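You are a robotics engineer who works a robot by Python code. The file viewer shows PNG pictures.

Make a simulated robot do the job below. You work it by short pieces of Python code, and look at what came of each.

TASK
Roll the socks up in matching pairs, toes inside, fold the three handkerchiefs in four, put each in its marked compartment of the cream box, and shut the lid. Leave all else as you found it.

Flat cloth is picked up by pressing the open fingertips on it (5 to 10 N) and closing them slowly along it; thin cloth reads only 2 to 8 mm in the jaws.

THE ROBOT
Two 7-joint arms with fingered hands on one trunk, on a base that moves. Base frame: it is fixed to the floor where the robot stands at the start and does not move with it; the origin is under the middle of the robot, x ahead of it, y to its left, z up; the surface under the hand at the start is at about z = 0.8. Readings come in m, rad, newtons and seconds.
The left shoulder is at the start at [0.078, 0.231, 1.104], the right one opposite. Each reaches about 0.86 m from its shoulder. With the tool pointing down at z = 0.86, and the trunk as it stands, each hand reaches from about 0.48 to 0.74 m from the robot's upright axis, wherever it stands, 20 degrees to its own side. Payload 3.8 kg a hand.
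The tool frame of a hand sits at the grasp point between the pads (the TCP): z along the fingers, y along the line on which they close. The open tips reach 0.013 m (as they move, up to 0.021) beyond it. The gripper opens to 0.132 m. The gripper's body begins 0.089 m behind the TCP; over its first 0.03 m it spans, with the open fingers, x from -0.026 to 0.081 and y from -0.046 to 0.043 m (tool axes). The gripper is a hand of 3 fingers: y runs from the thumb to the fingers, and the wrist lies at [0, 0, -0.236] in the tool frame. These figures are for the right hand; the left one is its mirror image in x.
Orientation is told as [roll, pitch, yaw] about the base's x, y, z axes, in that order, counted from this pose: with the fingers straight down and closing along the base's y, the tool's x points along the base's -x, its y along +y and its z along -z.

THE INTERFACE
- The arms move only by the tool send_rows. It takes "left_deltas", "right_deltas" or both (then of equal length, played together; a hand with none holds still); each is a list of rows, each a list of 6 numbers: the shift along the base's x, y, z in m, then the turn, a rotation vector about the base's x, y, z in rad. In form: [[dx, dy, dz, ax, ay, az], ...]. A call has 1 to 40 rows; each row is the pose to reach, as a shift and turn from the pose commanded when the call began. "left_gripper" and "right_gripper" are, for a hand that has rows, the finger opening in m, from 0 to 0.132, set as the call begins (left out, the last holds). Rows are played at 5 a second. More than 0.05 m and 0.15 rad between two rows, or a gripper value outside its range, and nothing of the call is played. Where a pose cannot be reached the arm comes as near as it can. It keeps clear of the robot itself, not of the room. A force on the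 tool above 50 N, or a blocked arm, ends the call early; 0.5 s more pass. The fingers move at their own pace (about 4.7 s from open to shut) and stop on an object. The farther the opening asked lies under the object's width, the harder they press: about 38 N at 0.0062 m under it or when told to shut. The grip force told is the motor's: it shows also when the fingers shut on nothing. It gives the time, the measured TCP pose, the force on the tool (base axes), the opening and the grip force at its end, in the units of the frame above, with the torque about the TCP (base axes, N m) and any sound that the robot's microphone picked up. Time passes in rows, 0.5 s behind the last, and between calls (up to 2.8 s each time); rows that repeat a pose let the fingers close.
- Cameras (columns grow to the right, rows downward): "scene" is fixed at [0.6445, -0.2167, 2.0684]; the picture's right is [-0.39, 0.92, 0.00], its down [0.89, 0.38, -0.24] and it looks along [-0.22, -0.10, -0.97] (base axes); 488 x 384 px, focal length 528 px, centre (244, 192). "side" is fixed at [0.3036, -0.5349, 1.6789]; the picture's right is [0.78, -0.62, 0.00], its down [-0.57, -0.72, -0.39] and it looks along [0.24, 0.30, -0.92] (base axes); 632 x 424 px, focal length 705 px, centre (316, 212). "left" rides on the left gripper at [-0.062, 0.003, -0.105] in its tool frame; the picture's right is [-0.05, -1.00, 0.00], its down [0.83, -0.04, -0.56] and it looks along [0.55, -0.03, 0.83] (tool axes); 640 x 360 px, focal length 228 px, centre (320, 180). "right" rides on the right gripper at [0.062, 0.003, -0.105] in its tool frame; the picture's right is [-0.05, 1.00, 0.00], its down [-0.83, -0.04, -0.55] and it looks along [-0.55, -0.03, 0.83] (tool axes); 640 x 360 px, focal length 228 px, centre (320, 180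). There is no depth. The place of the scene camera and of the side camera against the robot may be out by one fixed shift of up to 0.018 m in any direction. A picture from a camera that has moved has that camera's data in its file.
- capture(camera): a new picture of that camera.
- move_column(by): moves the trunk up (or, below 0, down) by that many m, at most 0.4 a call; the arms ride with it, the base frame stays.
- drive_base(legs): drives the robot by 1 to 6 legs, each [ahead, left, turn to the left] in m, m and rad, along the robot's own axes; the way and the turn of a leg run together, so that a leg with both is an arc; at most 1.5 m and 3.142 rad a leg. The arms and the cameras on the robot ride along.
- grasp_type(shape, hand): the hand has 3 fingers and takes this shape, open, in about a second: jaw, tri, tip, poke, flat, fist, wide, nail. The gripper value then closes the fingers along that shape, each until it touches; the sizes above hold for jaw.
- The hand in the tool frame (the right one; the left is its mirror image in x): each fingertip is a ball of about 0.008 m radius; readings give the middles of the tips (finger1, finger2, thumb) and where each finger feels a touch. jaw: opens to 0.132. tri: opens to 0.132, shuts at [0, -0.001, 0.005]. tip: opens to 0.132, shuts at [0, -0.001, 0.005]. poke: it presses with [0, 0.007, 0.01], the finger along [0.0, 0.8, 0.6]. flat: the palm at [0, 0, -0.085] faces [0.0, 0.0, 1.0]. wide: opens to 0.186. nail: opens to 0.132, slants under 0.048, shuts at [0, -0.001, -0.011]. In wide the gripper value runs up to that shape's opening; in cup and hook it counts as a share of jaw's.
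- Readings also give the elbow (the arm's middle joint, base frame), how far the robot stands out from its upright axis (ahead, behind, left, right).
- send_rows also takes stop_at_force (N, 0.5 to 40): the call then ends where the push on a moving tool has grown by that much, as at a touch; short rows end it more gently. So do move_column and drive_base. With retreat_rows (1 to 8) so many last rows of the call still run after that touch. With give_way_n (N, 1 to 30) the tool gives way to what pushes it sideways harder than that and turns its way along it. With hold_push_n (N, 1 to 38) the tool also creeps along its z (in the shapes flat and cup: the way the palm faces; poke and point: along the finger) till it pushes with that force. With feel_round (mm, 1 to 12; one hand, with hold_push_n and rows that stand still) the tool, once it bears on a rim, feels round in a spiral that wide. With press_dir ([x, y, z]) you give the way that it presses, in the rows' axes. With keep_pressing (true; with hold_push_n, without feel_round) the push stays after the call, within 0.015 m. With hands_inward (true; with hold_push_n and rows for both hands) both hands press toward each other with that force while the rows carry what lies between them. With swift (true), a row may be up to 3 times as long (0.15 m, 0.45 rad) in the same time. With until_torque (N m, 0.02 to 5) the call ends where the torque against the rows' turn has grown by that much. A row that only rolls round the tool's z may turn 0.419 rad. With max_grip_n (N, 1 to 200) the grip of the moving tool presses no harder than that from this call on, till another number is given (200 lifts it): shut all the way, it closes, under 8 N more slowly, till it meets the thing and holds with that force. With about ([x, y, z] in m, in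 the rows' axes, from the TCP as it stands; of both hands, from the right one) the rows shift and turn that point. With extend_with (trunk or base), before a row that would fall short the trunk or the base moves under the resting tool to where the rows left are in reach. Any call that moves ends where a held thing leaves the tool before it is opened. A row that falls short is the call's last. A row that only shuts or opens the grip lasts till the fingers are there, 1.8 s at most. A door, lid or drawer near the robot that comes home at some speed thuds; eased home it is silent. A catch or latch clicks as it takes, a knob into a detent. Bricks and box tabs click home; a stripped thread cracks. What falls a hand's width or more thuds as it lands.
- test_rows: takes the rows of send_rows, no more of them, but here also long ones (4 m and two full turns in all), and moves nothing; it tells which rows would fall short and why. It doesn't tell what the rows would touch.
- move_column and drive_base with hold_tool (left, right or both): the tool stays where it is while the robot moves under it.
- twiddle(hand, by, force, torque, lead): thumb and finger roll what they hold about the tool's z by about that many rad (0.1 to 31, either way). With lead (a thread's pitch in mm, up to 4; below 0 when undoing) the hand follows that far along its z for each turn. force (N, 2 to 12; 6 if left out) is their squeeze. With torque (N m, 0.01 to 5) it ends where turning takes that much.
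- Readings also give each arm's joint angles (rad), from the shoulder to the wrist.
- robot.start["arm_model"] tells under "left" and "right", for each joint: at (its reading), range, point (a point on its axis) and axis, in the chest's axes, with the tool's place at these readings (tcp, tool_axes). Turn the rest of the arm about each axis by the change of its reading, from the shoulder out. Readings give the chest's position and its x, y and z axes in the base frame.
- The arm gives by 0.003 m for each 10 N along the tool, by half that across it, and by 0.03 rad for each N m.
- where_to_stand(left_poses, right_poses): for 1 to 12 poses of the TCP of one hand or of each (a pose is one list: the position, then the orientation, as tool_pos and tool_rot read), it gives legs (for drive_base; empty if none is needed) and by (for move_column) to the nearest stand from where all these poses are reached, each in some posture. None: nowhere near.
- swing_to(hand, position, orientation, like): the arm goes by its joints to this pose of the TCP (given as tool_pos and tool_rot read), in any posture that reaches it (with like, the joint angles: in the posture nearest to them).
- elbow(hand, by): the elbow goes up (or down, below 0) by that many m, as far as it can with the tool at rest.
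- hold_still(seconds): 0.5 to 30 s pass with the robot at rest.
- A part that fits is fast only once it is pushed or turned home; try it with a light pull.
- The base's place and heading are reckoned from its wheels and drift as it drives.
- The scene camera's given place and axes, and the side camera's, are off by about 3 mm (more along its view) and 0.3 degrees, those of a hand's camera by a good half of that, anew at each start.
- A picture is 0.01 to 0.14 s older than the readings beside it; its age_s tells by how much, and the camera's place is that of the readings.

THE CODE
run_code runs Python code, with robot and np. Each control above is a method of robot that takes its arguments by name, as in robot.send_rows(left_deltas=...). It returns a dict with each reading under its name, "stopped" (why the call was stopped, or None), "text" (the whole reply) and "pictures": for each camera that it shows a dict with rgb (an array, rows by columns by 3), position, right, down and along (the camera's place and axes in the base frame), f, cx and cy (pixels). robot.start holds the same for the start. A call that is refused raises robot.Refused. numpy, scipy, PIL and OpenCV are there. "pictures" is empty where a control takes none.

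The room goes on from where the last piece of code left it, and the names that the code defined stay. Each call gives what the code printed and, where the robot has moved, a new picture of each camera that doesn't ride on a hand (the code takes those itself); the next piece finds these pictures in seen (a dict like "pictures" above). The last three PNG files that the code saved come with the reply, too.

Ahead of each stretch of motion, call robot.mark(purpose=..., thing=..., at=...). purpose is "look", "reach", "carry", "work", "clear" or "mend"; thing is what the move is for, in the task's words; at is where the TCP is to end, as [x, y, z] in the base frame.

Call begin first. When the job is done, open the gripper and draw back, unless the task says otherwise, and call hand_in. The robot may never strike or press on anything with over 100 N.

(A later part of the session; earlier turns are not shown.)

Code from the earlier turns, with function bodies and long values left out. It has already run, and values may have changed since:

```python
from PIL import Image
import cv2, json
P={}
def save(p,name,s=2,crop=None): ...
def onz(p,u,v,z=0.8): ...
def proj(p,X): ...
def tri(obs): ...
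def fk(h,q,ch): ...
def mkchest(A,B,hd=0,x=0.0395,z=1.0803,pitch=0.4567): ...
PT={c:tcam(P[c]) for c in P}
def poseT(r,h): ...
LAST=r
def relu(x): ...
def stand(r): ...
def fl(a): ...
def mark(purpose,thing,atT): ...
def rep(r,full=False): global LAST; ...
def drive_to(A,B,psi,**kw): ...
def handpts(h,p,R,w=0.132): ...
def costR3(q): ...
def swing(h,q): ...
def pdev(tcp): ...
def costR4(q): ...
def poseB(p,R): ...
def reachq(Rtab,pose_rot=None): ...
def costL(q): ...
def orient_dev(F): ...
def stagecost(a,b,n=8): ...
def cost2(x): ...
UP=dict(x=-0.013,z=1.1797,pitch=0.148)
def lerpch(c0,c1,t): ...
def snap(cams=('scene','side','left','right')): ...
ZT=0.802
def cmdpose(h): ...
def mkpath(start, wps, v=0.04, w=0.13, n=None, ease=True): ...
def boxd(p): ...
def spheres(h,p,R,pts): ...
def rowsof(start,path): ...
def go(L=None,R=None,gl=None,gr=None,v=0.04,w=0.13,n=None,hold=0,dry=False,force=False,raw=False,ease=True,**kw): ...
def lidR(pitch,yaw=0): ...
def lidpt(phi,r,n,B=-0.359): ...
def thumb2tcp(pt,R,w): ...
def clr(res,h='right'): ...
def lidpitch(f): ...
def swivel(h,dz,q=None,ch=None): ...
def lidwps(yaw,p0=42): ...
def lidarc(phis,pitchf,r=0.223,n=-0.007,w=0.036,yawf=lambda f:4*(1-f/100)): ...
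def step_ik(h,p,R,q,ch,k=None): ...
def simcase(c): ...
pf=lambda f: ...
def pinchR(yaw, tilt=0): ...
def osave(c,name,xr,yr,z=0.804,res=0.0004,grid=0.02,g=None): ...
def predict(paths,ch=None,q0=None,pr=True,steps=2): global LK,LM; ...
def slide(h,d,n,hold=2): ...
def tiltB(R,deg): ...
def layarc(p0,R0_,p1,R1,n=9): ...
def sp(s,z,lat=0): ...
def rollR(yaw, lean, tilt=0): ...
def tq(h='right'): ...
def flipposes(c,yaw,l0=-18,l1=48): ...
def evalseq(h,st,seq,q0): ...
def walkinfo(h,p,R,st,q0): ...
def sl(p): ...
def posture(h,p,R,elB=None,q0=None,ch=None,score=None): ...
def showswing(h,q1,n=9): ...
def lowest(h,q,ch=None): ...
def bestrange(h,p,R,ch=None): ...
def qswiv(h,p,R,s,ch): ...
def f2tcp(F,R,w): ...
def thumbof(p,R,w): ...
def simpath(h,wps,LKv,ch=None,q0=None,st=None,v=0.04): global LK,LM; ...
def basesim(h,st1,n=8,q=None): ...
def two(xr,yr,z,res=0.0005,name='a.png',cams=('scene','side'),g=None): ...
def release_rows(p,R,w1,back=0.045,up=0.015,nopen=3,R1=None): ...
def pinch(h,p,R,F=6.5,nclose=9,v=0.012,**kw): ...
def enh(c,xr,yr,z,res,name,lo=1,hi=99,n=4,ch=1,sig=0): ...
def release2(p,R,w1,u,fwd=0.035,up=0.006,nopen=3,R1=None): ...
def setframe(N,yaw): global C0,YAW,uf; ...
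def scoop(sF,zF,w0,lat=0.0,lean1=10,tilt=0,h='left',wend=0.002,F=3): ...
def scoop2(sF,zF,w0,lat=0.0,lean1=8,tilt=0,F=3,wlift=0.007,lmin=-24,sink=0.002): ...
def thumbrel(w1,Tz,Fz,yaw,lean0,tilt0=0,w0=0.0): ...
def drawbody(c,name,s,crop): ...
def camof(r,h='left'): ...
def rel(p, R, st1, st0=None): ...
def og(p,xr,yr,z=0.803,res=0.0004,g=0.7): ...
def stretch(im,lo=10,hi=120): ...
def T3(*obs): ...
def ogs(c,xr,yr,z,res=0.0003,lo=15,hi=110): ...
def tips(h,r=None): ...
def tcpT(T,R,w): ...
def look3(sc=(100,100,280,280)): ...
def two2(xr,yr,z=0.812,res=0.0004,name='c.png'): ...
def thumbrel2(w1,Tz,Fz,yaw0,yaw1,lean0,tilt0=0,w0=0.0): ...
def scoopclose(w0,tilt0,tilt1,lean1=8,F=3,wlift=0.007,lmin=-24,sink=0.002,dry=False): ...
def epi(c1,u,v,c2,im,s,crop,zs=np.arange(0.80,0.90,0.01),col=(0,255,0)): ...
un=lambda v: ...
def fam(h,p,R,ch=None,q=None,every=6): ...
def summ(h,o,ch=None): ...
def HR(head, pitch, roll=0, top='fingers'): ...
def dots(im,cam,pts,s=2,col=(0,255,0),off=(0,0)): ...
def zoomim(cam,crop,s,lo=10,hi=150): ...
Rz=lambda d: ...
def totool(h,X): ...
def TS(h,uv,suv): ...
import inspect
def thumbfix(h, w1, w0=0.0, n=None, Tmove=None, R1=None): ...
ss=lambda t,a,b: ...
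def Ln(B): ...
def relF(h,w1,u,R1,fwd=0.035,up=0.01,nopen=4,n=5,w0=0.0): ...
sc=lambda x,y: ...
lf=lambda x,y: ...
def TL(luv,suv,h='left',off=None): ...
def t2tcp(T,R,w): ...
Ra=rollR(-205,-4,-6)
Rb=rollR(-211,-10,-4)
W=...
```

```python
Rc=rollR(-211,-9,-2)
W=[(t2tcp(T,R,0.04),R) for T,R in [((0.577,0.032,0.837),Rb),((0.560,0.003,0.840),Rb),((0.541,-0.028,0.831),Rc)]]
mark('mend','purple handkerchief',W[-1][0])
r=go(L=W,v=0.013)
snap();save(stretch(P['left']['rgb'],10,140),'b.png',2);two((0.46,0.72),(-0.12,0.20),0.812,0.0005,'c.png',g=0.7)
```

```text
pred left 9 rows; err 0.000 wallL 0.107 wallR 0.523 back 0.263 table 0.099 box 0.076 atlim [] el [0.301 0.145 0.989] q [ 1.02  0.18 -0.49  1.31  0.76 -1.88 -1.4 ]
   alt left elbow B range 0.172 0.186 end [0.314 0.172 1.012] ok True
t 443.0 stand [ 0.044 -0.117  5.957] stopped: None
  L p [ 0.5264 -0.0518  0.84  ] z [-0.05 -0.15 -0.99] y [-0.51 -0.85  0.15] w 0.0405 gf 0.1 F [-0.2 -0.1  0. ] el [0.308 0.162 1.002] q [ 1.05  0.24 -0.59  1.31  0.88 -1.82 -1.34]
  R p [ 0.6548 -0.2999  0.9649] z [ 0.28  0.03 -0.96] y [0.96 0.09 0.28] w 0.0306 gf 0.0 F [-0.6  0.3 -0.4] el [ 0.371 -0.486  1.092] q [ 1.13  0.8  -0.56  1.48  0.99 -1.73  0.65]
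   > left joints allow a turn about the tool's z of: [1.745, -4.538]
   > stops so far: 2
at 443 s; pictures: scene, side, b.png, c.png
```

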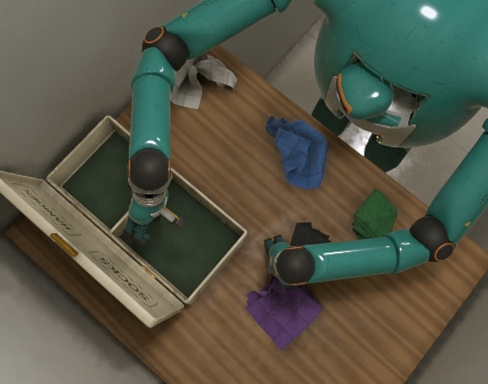

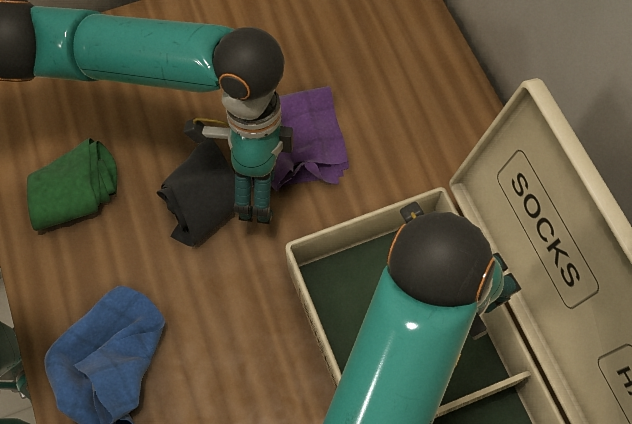

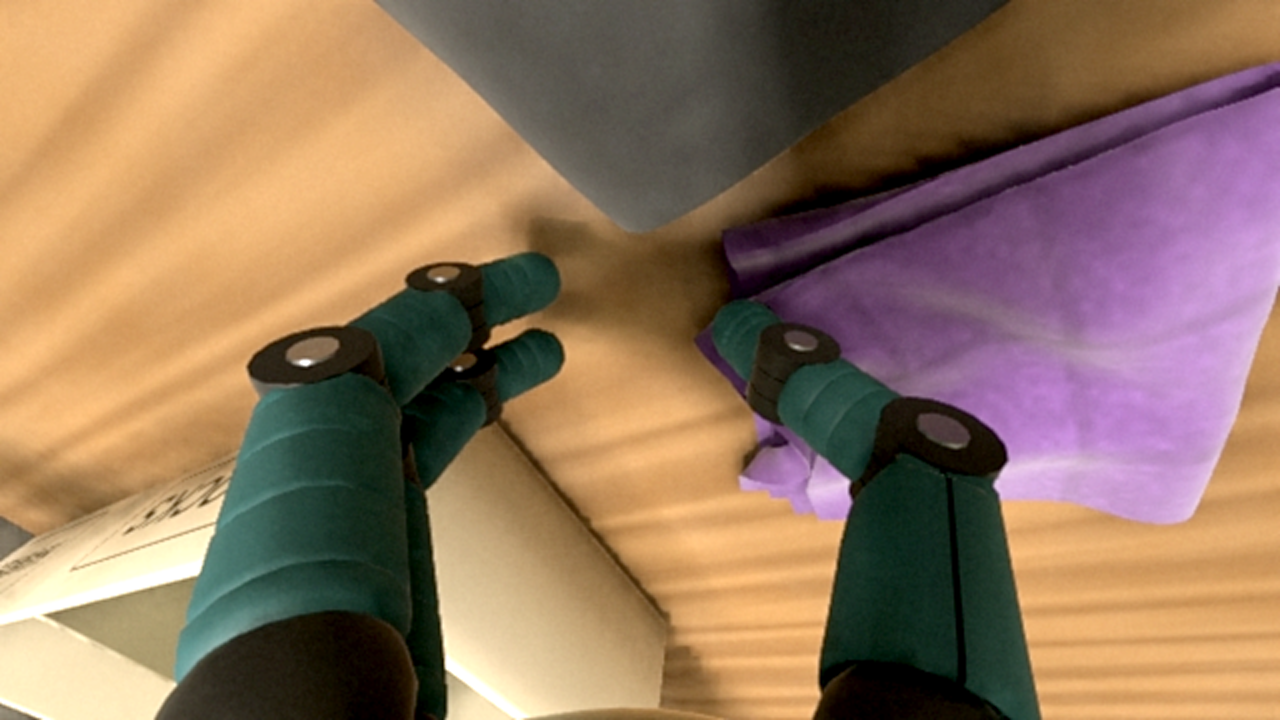

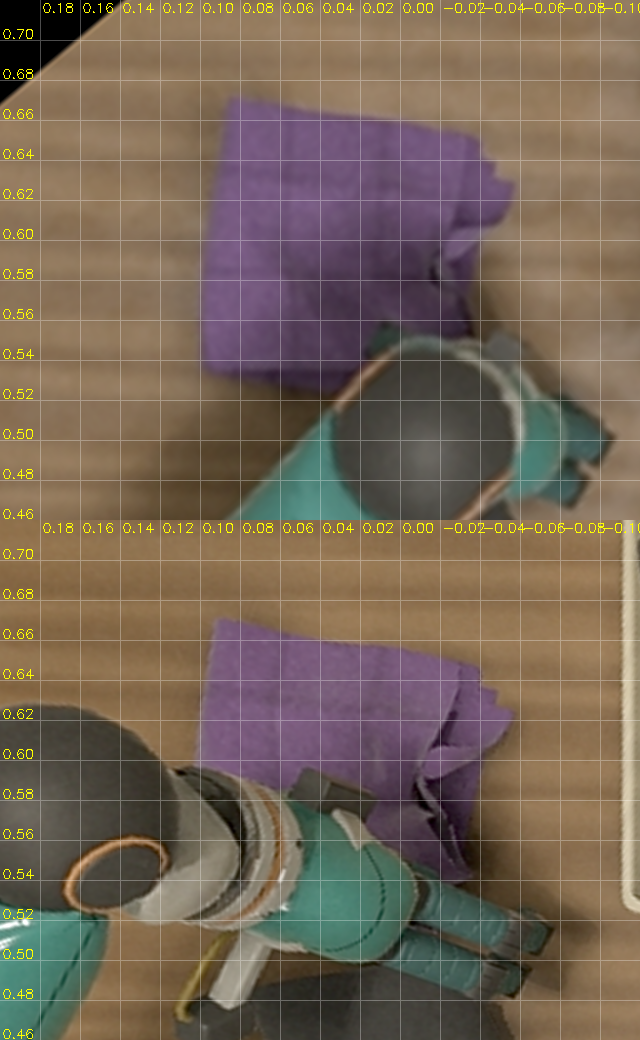

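```python
W=[((0.522,-0.05,0.87),rollR(-205,-9,-4)),((0.52,0.0,0.92),rollR(-185,-12,-14))]
mark('clear','purple handkerchief',W[-1][0])
r=go(L=W,v=0.03)
snap();save(stretch(P['left']['rgb'],10,140),'b.png',2);two((0.46,0.72),(-0.12,0.20),0.812,0.0005,'c.png',g=0.7)
```

```text
pred left 6 rows; err 0.000 wallL 0.079 wallR 0.524 back 0.313 table 0.105 box 0.084 atlim [] el [0.277 0.211 0.977] q [ 0.9   0.36 -0.38  1.79  0.78 -1.92 -0.85]
   alt left elbow B range 0.169 0.252 end [0.287 0.252 1.014] ok True
t 444.7 stand [ 0.044 -0.117  5.957] stopped: None
  L p [ 5.199e-01 -6.000e-04  9.192e-01] z [ 0.22 -0.22 -0.95] y [-0.09 -0.97  0.21] w 0.0405 gf 0.1 F [-0.  -0.5 -0.2] el [0.29  0.26  1.023] q [ 1.01  0.56 -0.61  1.79  1.   -1.72 -0.69]
  R p [ 0.6547 -0.3001  0.9649] z [ 0.28  0.02 -0.96] y [0.96 0.09 0.28] w 0.0306 gf 0.1 F [-0.6  0.1 -0.2] el [ 0.371 -0.486  1.092] q [ 1.13  0.8  -0.56  1.48  0.99 -1.73  0.65]
   > left joints allow a turn about the tool's z of: [2.443, -3.84]
   > stops so far: 2
at 445 s; pictures: scene, side, b.png, c.png
```

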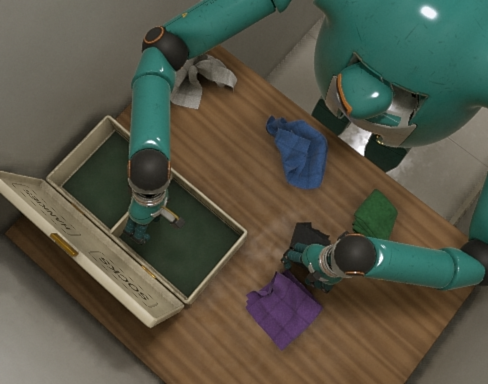

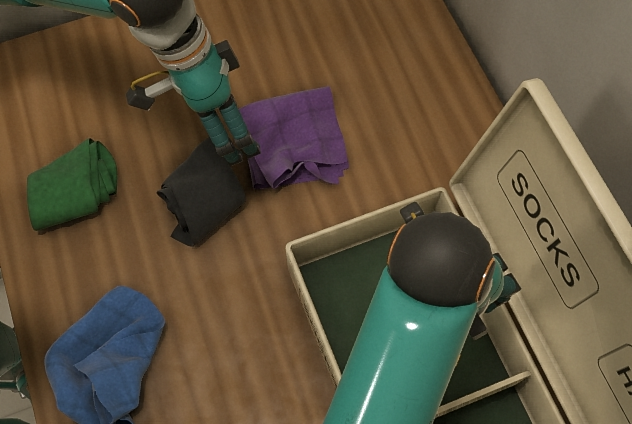

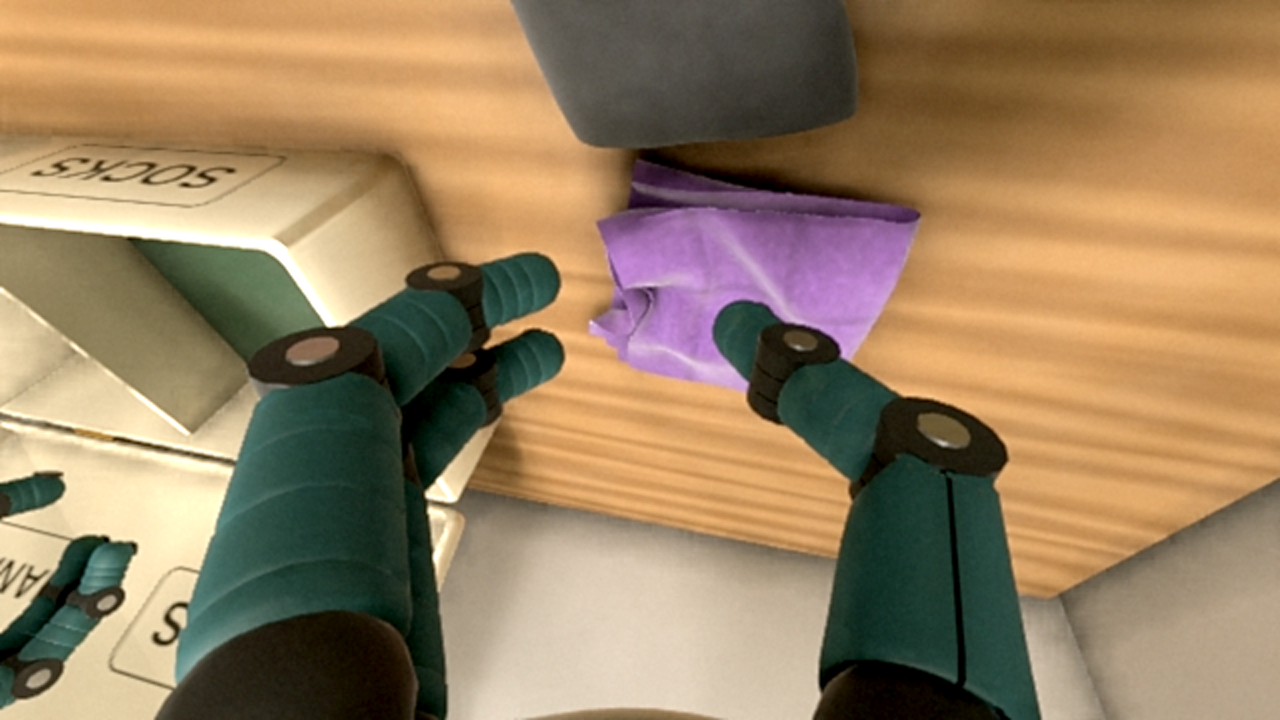

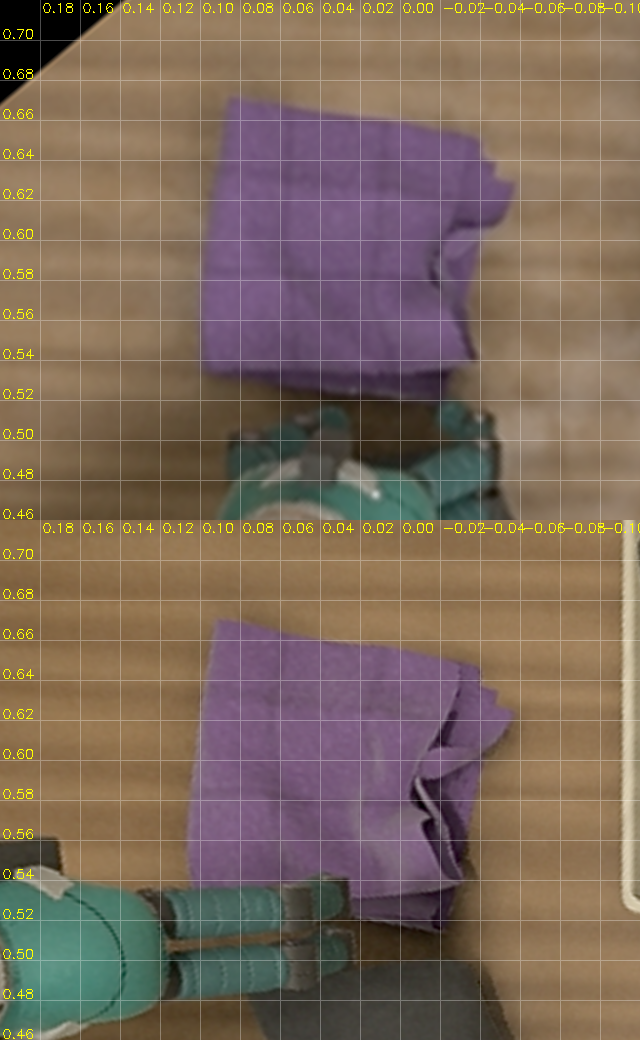

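```python
save(stretch(P['side']['rgb'],15,120),'a.png',8,(240,80,360,200));save(stretch(P['side']['rgb'],15,130),'b.png',7,(35,275,175,424));save(stretch(P['scene']['rgb'],15,140),'c.png',12,(255,105,340,195))
```

```text
at 445 s; pictures: a.png, b.png, c.png
```

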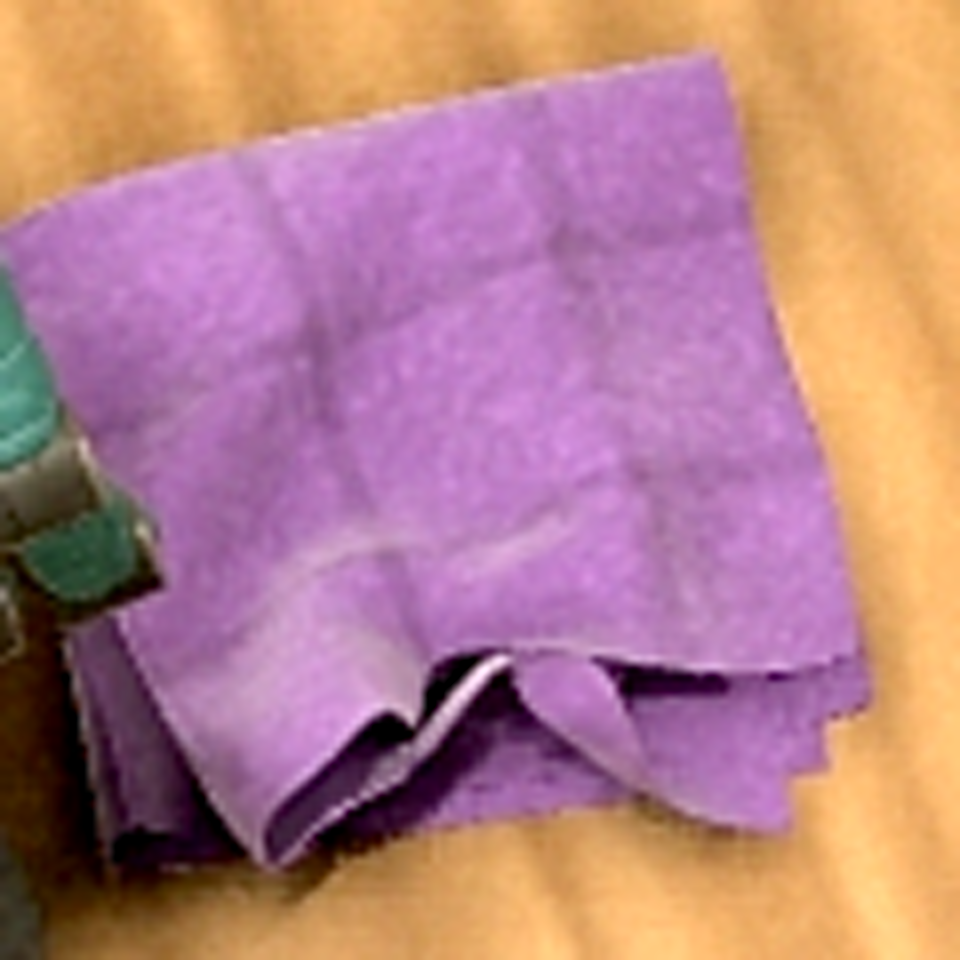

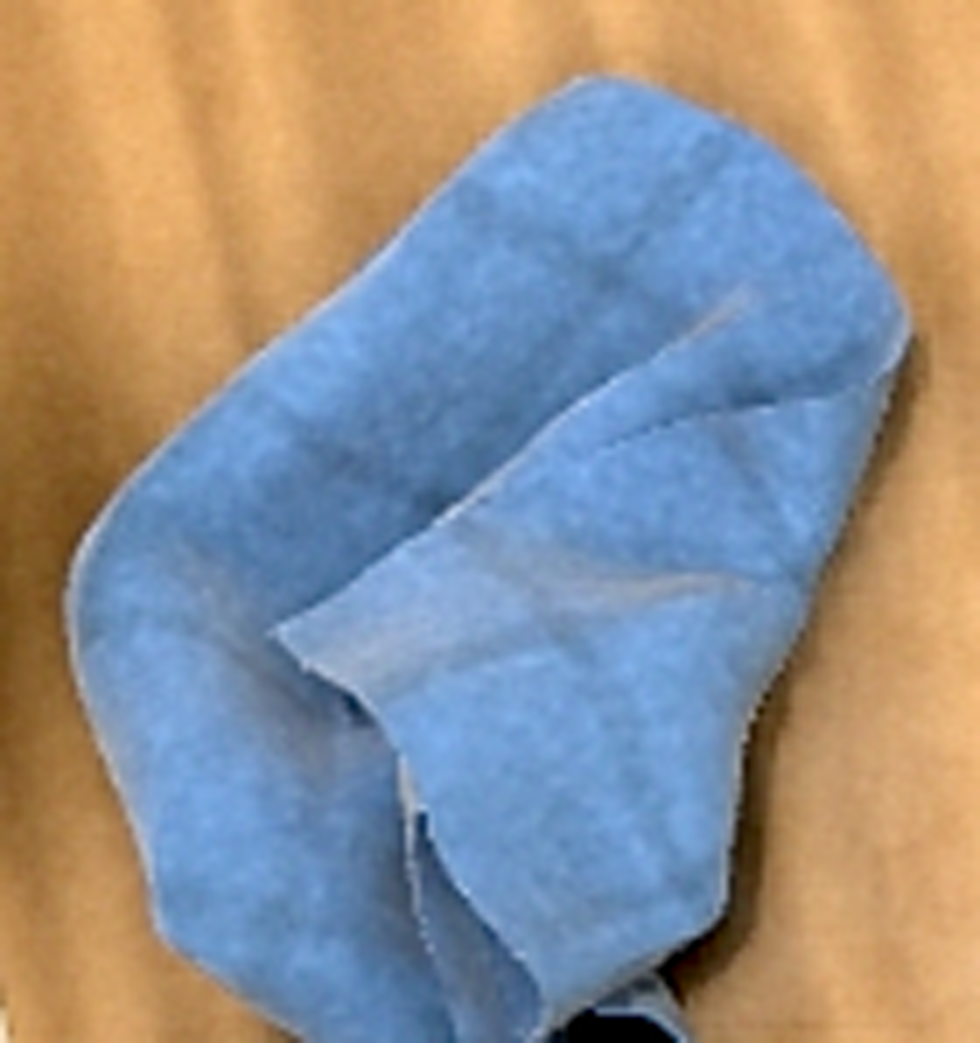

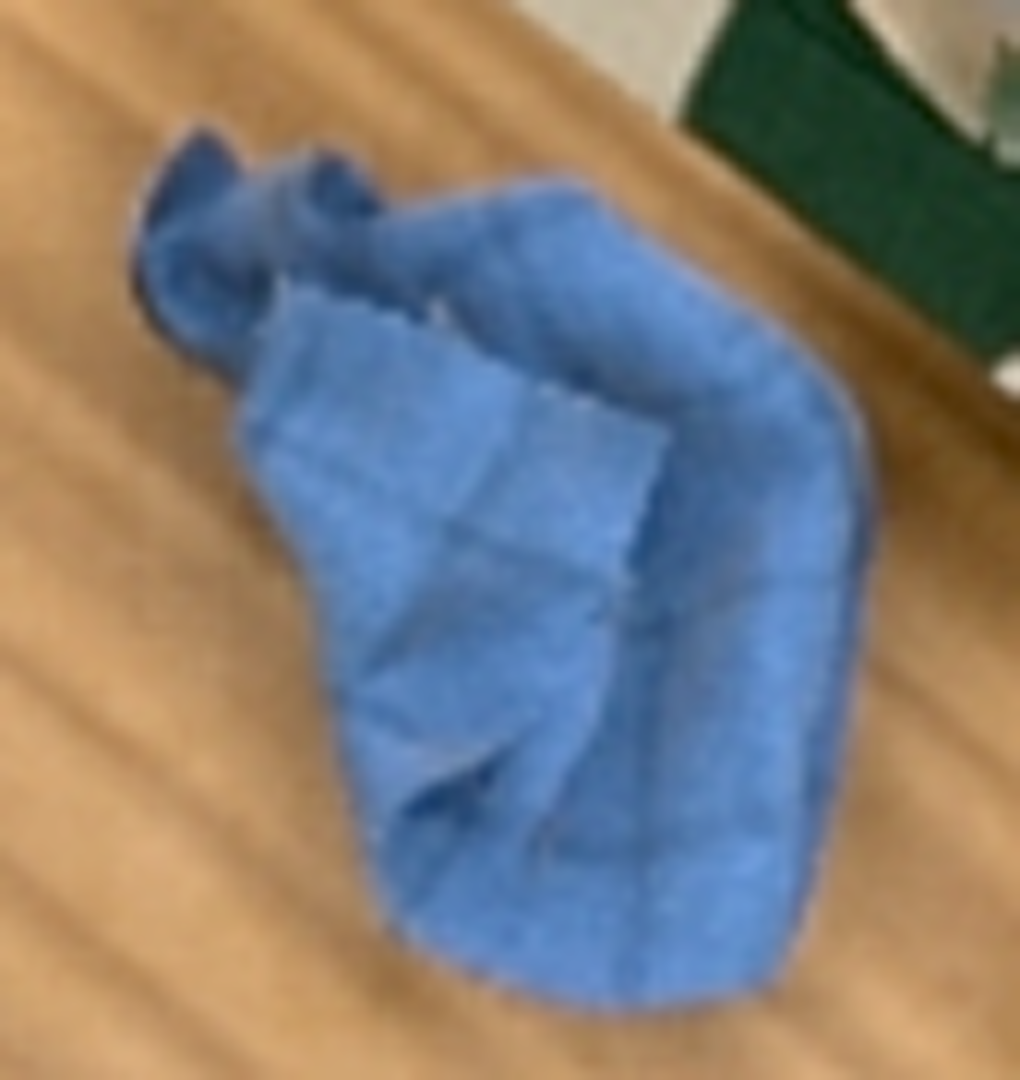

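```python
sc=lambda x,y:(255+x/12-0.46,105+y/12-0.46);sd=lambda x,y:(35+x/7-0.43,275+y/7-0.43)
for nm,a,b in [('tip',(672,432),(272,632)),('hemR',(285,280),(540,1005)),('foldR',(235,430),(722,915)),('hemA',(625,585),(455,510)),('pleat',(370,670),(770,585)),('farR',(385,915),(905,330)),('farL',(770,990),(595,72)),('nearL',(860,420),(70,590)),('near',(575,180),(160,935)),('ridge end',(535,870),(750,295))]:
    print(nm,T3(('scene',*sc(*a)),('side',*sd(*b))))
two((0.17,0.39),(-0.30,-0.04),0.835,0.0004,'a.png',g=0.6)
```

```text
tip (array([ 0.2403, -0.1743,  0.8451]), [array([ 0.8, -0.6]), array([ 2.2, -0.1])])
hemR (array([ 0.2698, -0.2527,  0.8588]), [array([ 1. , -0.7]), array([ 2.7, -0.2])])
foldR (array([ 0.2953, -0.2446,  0.8356]), [array([ 0.6, -0.4]), array([ 1.5, -0. ])])
hemA (array([ 0.2709, -0.1625,  0.8367]), [array([ 0.3, -0.2]), array([ 0.8, -0. ])])
pleat (array([ 0.316 , -0.1922,  0.8274]), [array([ 0.3, -0.2]), array([ 0.7, -0. ])])
farR (array([ 0.3517, -0.157 ,  0.823 ]), [array([ 0.9, -0.5]), array([2.1, 0. ])])
farL (array([ 0.3118, -0.0879,  0.8157]), [array([ 0.7, -0.5]), array([1.7, 0. ])])
nearL (array([ 0.2053, -0.1486,  0.8251]), [array([ 0.9, -0.8]), array([ 2.7, -0.2])])
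near (array([ 0.2168, -0.2206,  0.8635]), [array([ 0.9, -0.7]), array([ 2.6, -0.3])])
ridge end (array([ 0.3263, -0.1402,  0.8229]), [array([ 0.3, -0.2]), array([0.6, 0. ])])
at 445 s; pictures: a.png
```

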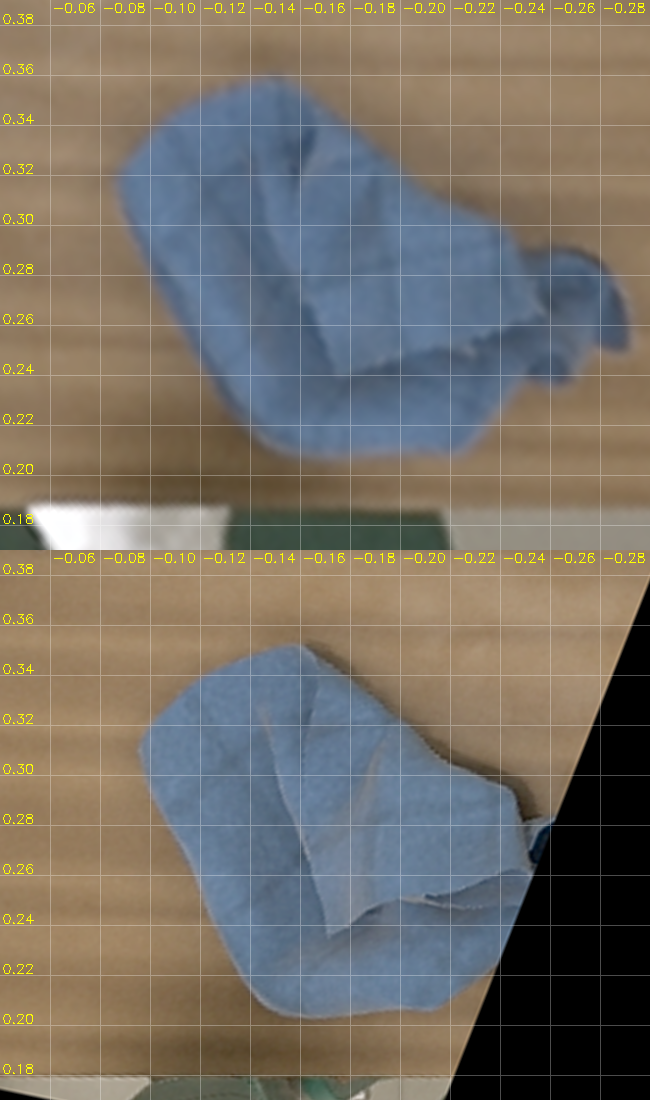

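```python
st0=stand(LAST)
def trial(st1,WL,WR,dzl=0,dzr=0,pr=True):
    ch=mkchest(*st1,**UP);out={}
    for h,W,dz in (('left',WL,dzl),('right',WR,dzr)):
        if W is None: continue
        q=swivel(h,dz) if dz else np.array(LAST[h+'_joint angles'])
        p,R=fk(h,q,ch)[:2]
        ok,o=simpath(h,W,0.0,ch,{h:q},(p,R));out[h]=o
        C=np.array([x[3][0] for x in o]);rad=o[0][3][1]
        tb=(np.linalg.norm(np.stack([relu(0.175-C[...,0]),relu(C[...,2]-ZT)],-1),axis=-1)-rad).min()
        if pr: print(' ',h[0],'dz',dz,'sw0 %.0f'%lowest(h,q,ch),ok,summ(h,o,ch),'tb %.3f box %.3f'%(tb,(boxd(C)-rad).min()))
    return out
WL=[((0.215,-0.12,0.90),HR(-50,40)),((0.256,-0.182,0.845),HR(-30,48)),((0.30,-0.17,1.0),HR(-35,55)),((0.42,-0.12,1.22),HR(-40,70)),((0.36,-0.12,1.10),HR(-45,55)),((0.28,-0.125,1.06),HR(-45,50)),((0.49,-0.125,0.94),HR(-45,50)),((0.37,-0.125,0.83),HR(-40,35))]
WR=[((0.42,-0.28,0.98),HR(30,60,45)),((0.42,-0.16,0.96),HR(55,80,90)),((0.40,-0.30,1.06),HR(20,60,30)),((0.36,-0.345,1.10),HR(0,55)),((0.28,-0.35,1.06),HR(0,50)),((0.49,-0.35,0.94),HR(0,50)),((0.37,-0.35,0.83),HR(0,35))]
for st1 in [(-0.20,-0.115,5.9),(-0.25,-0.115,5.9)]:
    print(st1)
    for dzl,dzr in ((0,0),(-0.04,-0.06),(-0.07,-0.10)): trial(st1,WL,WR,dzl,dzr)
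```

```text
(-0.2, -0.115, 5.9)
  l dz 0 sw0 51 True err 0.0001 elB 0.110..0.260 sw 27 q2min 0.07 q4 0.93..2.10 q6 -1.72..-1.05 q7 -0.61..0.37 qend [ 0.89  0.1  -0.49  1.36  0.5  -1.29 -0.04] tb 0.071 box 0.111
  r dz 0 sw0 59 False err 0.0002 elB -0.607..-0.453 sw 64 q2min 0.45 q4 1.52..2.49 q6 -1.72..-0.75 q7 0.68..1.10 qend [ 0.61  0.89 -0.55  1.85  0.53 -1.3   0.88] tb 0.071 box 0.110
  l dz -0.04 sw0 36 True err 0.0002 elB 0.065..0.215 sw 10 q2min -0.13 q4 0.93..2.09 q6 -1.90..-1.13 q7 -0.76..0.12 qend [ 0.82 -0.07 -0.27  1.35  0.32 -1.36 -0.23] tb 0.071 box 0.111
  r dz -0.06 sw0 33 False err 0.0002 elB -0.524..-0.337 sw 39 q2min 0.04 q4 1.52..2.48 q6 -1.99..-1.17 q7 0.44..0.71 qend [ 0.48  0.59 -0.23  1.84  0.36 -1.45  0.57] tb 0.071 box 0.110
  l dz -0.07 sw0 26 True err 0.0002 elB 0.033..0.185 sw 1 q2min -0.25 q4 0.93..2.09 q6 -1.99..-1.16 q7 -0.86..-0.02 qend [ 0.8  -0.16 -0.16  1.35  0.22 -1.39 -0.33] tb 0.071 box 0.111
  r dz -0.1 sw0 28 False err 0.0002 elB -0.524..-0.317 sw 40 q2min -0.02 q4 1.52..2.48 q6 -1.99..-1.23 q7 0.39..0.71 qend [ 0.48  0.59 -0.23  1.84  0.36 -1.45  0.57] tb 0.071 box 0.110
(-0.25, -0.115, 5.9)
  l dz 0 sw0 51 False err 0.0045 elB 0.049..0.257 sw 35 q2min 0.02 q4 0.18..1.91 q6 -1.71..-0.81 q7 -0.80..0.32 qend [ 1.06  0.12 -0.56  1.07  0.65 -1.13 -0.08] tb 0.071 box 0.111
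  r dz 0 sw0 59 False err 0.0001 elB -0.594..-0.430 sw 62 q2min 0.41 q4 1.35..2.31 q6 -1.68..-0.77 q7 0.63..1.02 qend [ 0.72  0.83 -0.57  1.64  0.57 -1.24  0.8 ] tb 0.071 box 0.110
  l dz -0.04 sw0 36 False err 0.0044 elB 0.051..0.213 sw 17 q2min -0.13 q4 0.18..1.91 q6 -1.88..-0.82 q7 -0.82..0.08 qend [ 1.   -0.02 -0.3   1.06  0.44 -1.22 -0.23] tb 0.071 box 0.111
  r dz -0.06 sw0 33 True err 0.0001 elB -0.500..-0.339 sw 34 q2min 0.09 q4 1.34..2.31 q6 -1.91..-1.12 q7 0.39..0.62 qend [ 0.6   0.51 -0.17  1.64  0.33 -1.4   0.45] tb 0.071 box 0.110
  l dz -0.07 sw0 26 False err 0.0044 elB 0.033..0.181 sw 6 q2min -0.25 q4 0.18..1.91 q6 -1.98..-0.83 q7 -0.89..-0.08 qend [ 0.98 -0.11 -0.14  1.06  0.31 -1.26 -0.33] tb 0.071 box 0.111
  r dz -0.1 sw0 28 True err 0.0001 elB -0.479..-0.324 sw 29 q2min 0.04 q4 1.34..2.31 q6 -1.95..-1.17 q7 0.33..0.55 qend [ 0.59  0.45 -0.11  1.64  0.29 -1.43  0.39] tb 0.071 box 0.110
at 445 s; pictures: none, as the robot has not moved
```

```python
mark('reach','blue handkerchief',(0.225,-0.16,0.872))
r=drive_to(-0.24,-0.117,5.9)
if r['stopped'] is None:
    r=go(L=[((0.215,-0.09,0.905),HR(-55,35)),((0.212,-0.155,0.875),HR(-30,48))],gl=0.03,v=0.035)
snap();save(stretch(P['left']['rgb'],10,140),'b.png',2);save(stretch(P['scene']['rgb'],15,140),'c.png',8,(245,95,365,215))
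```

```text
t 447.0 stand [-0.25  -0.114  5.555] stopped: None
  L p [2.297e-01 1.000e-04 9.201e-01] z [ 0.23 -0.23 -0.95] y [-0.09 -0.97  0.21] w 0.0405 gf 0.1 F [-0.  -0.3  0.2] el [0.    0.261 1.023] q [ 1.01  0.56 -0.6   1.8   1.   -1.72 -0.7 ]
  R p [ 0.3636 -0.3002  0.9656] z [ 0.28  0.02 -0.96] y [0.96 0.08 0.28] w 0.0306 gf 0.0 F [-0.7  0.4 -0.5] el [ 0.081 -0.485  1.092] q [ 1.13  0.8  -0.56  1.48  0.99 -1.73  0.65]
   > stops so far: 2
 pred left 11 rows; err 0.000 wallL 0.032 wallR 0.413 back 0.650 table 0.103 box 0.327 atlim [] el [-0.101  0.144  0.894] q [ 0.6   0.12 -0.71  1.94  0.12 -1.37  0.38]
t 449.4 stand [-0.25  -0.114  5.555] stopped: None
  L p [ 0.2122 -0.1549  0.8749] z [ 0.64 -0.37 -0.67] y [ 0.58 -0.33  0.74] w 0.0309 gf 0.0 F [0.4 0.  0. ] el [-0.099  0.146  0.895] q [ 0.6   0.12 -0.71  1.95  0.12 -1.36  0.39]
  R p [ 0.3637 -0.3003  0.965 ] z [ 0.28  0.02 -0.96] y [0.96 0.08 0.28] w 0.0306 gf 0.0 F [-0.7  0.1 -0.3] el [ 0.08  -0.484  1.092] q [ 1.13  0.8  -0.56  1.48  0.99 -1.73  0.65]
   > left joints allow a turn about the tool's z of: [6.109, -0.698]
   > stops so far: 2
at 449 s; pictures: scene, side, b.png, c.png
```

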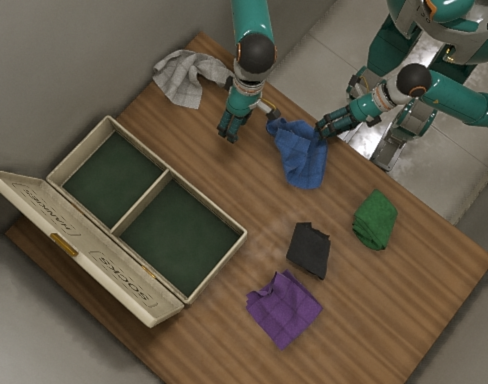

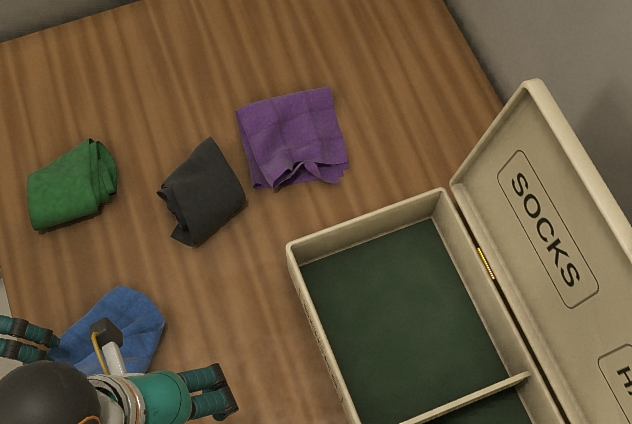

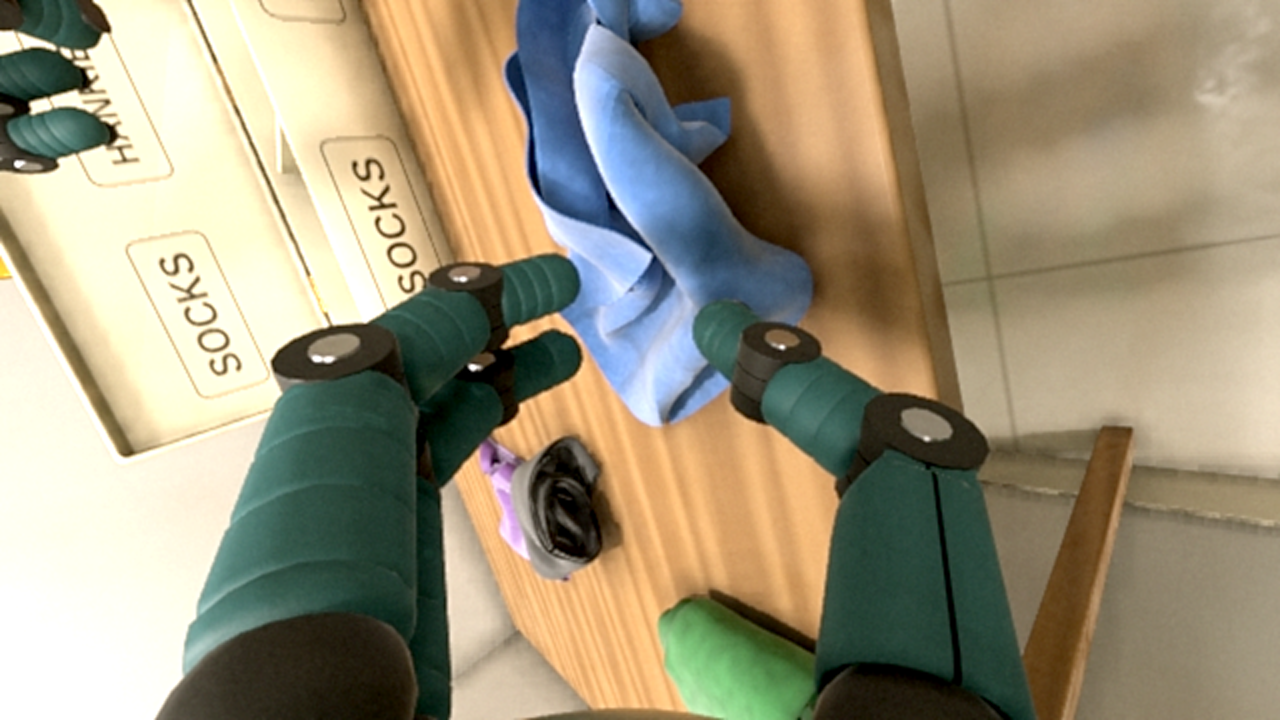

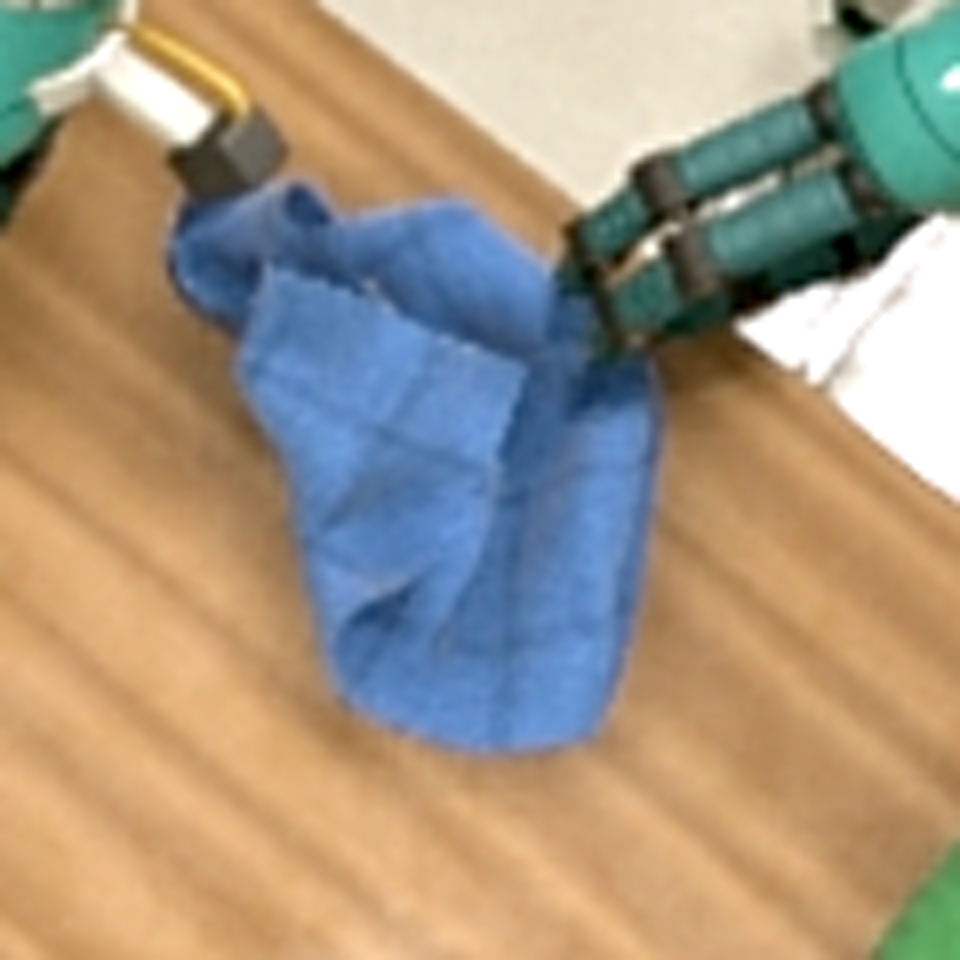

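```python
save(stretch(P['left']['rgb'],10,150),'b.png',6,(240,0,420,220))
X=TL((326,127),(310.5,140.5));print(totool('left',X))
X=TL((258,27),(278.3,127.9))
# check: where does the scene put the left fingertips
p,R=poseT(LAST,'left')
im=cv2.resize(stretch(P['scene']['rgb'],15,140)[95:160,295:365],None,fx=12,fy=12,interpolation=cv2.INTER_CUBIC)
for t in LAST['left_fingertips']:
    q=proj(PT['scene'],p+R@np.array(t)-np.array([0.005,-0.005,0]));cv2.circle(im,(int((q[0]-295+0.5)*12),int((q[1]-95+0.5)*12)),int(0.008*528/1.27*12),(255,255,0),1)
Image.fromarray(im).save('a.png')
```

```text
[ 0.2443 -0.1781  0.8354] [array([-1.6, -3.9]), array([1. , 0.7])]
[-0.004  -0.0031  0.0557]
[ 0.2738 -0.2601  0.8462] [array([-0.4, -1.1]), array([0.1, 0.3])]
at 449 s; pictures: b.png, a.png
```

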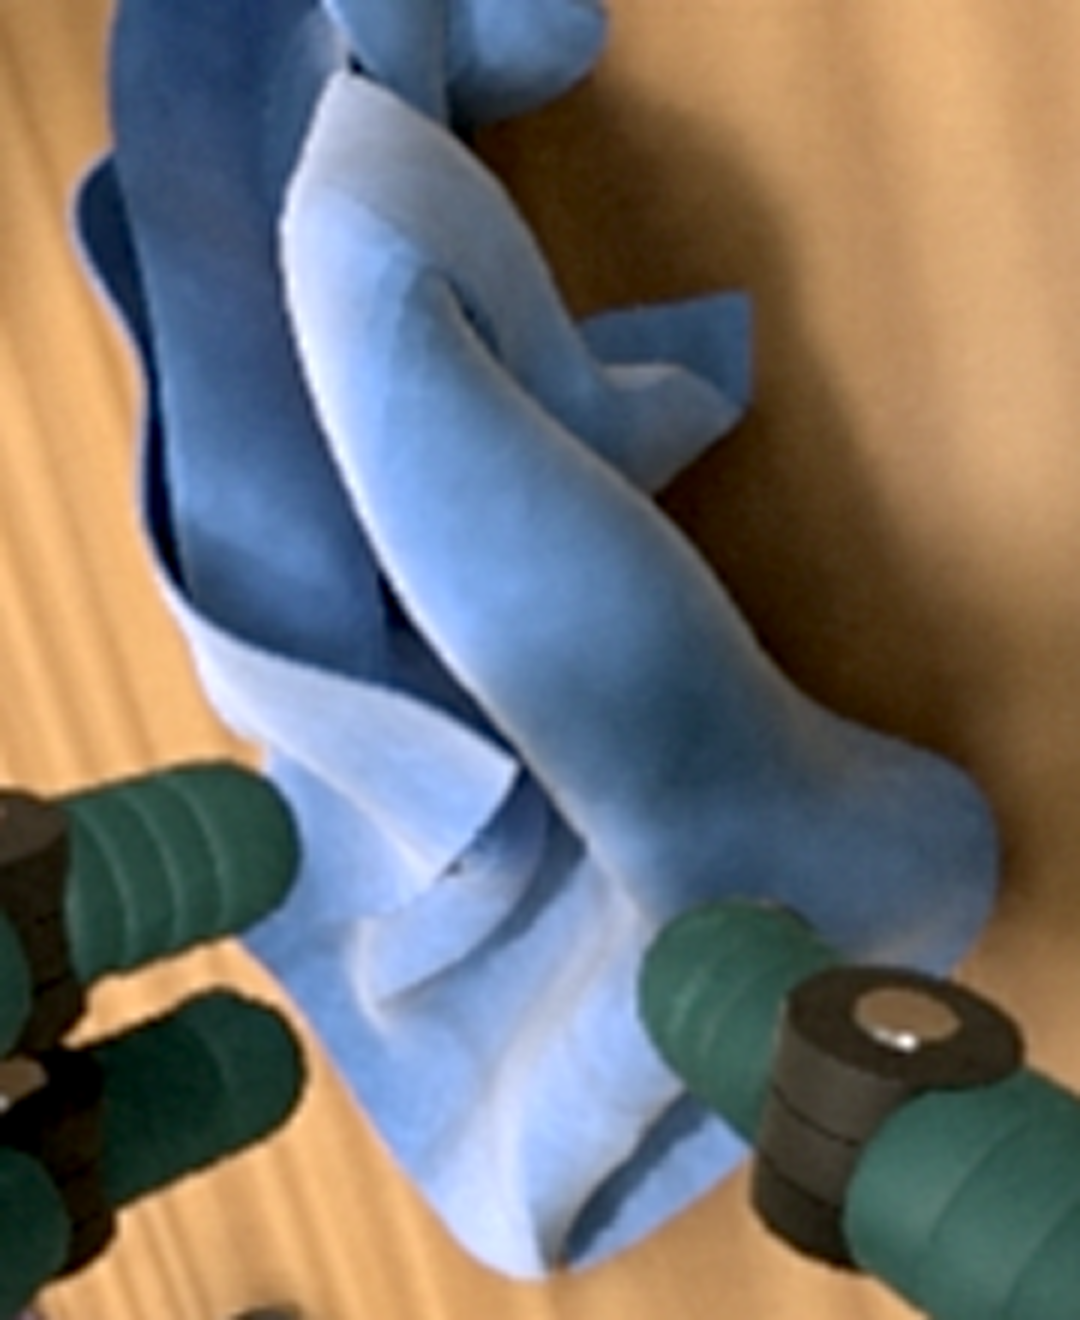

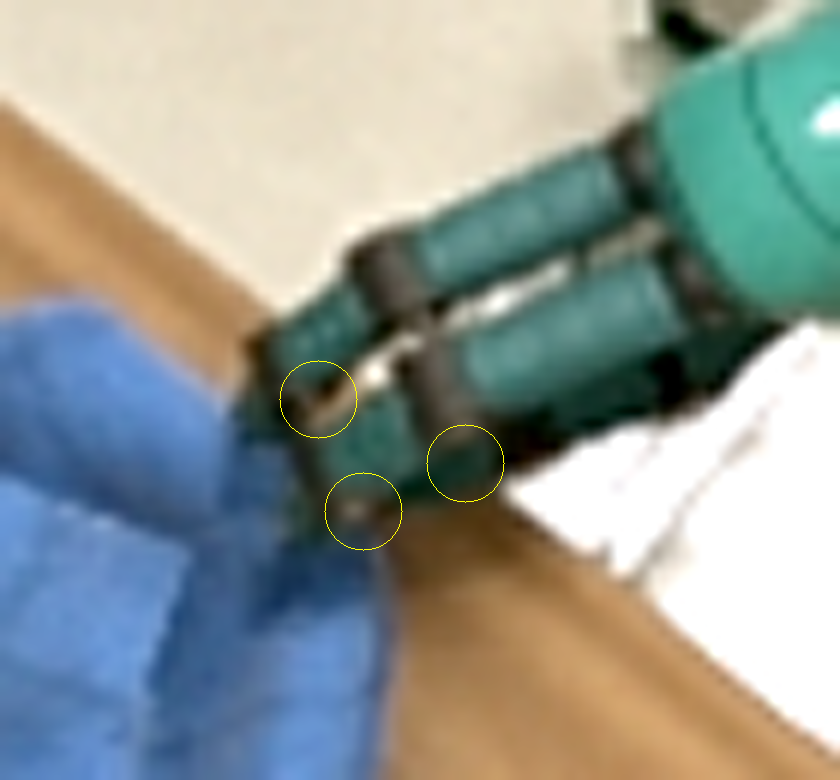

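```python
OFF={'left':np.array([-0.004,0.002,0.002]),'right':np.array([-0.003,0.001,0])}
def TL(luv,suv,h='left',cam='scene'):
    s=dict(PT[cam]);s['position']=np.array(s['position'])+OFF[h]
    X,e=tri([(PT[h],*luv),(s,*suv)]);print(X.round(4),np.round(e[0],1),'tool',totool(h,X));return X
def tipsov(h,name='a.png',s=12,r=32,cam='scene'):
    p,R=poseT(LAST,h);c=proj(PT[cam],p).astype(int);x0,y0=max(0,c[0]-r),max(0,c[1]-r)
    im=cv2.resize(stretch(P[cam]['rgb'],10,140)[y0:y0+2*r,x0:x0+2*r],None,fx=s,fy=s,interpolation=cv2.INTER_CUBIC)
    d=np.linalg.norm(p-PT[cam]['position'])
    for t in LAST[h+'_fingertips']:
        q=proj(PT[cam],p+R@np.array(t)-OFF[h]);cv2.circle(im,(int((q[0]-x0+0.5)*s),int((q[1]-y0+0.5)*s)),int(0.008*PT[cam]['f']/d*s),(255,255,0),1)
    Image.fromarray(im).save(name)
lf=lambda x,y:(240+x/6-0.42,y/6-0.42)
X=TL(lf(517,762),(310.5,140.5))
TL(lf(385,1015),(299.1,177))
TL(lf(545,1278),(319,187.5))
tipsov('left')
for uv in [(130,320),(185,605),(400,695),(430,885),(580,850),(640,920),(450,640)]:
    print(uv,[onz(PT['left'],*lf(*uv),z).round(3) for z in (0.83,0.845,0.86)])
```

```text
[ 0.2368 -0.1744  0.8415] [0.4 1. ] tool [-0.0045 -0.0041  0.0454]
[ 0.3203 -0.1409  0.8147] [0.6 1.2] tool [0.0663 0.0132 0.1045]
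[ 0.3077 -0.087   0.8069] [0.6 1.1] tool [ 0.1067 -0.0178  0.0816]
(130, 320) [array([ 0.307, -0.256,  0.83 ]), array([ 0.282, -0.245,  0.845]), array([ 0.258, -0.234,  0.86 ])]
(185, 605) [array([ 0.317, -0.216,  0.83 ]), array([ 0.291, -0.21 ,  0.845]), array([ 0.266, -0.205,  0.86 ])]
(400, 695) [array([ 0.269, -0.189,  0.83 ]), array([ 0.25 , -0.187,  0.845]), array([ 0.23 , -0.184,  0.86 ])]
(430, 885) [array([ 0.276, -0.163,  0.83 ]), array([ 0.255, -0.164,  0.845]), array([ 0.235, -0.165,  0.86 ])]
(580, 850) [array([ 0.243, -0.163,  0.83 ]), array([ 0.227, -0.164,  0.845]), array([ 0.211, -0.165,  0.86 ])]
(640, 920) [array([ 0.236, -0.153,  0.83 ]), array([ 0.221, -0.155,  0.845]), array([ 0.205, -0.157,  0.86 ])]
(450, 640) [array([ 0.256, -0.193,  0.83 ]), array([ 0.238, -0.19 ,  0.845]), array([ 0.22 , -0.187,  0.86 ])]
at 449 s; pictures: a.png
```

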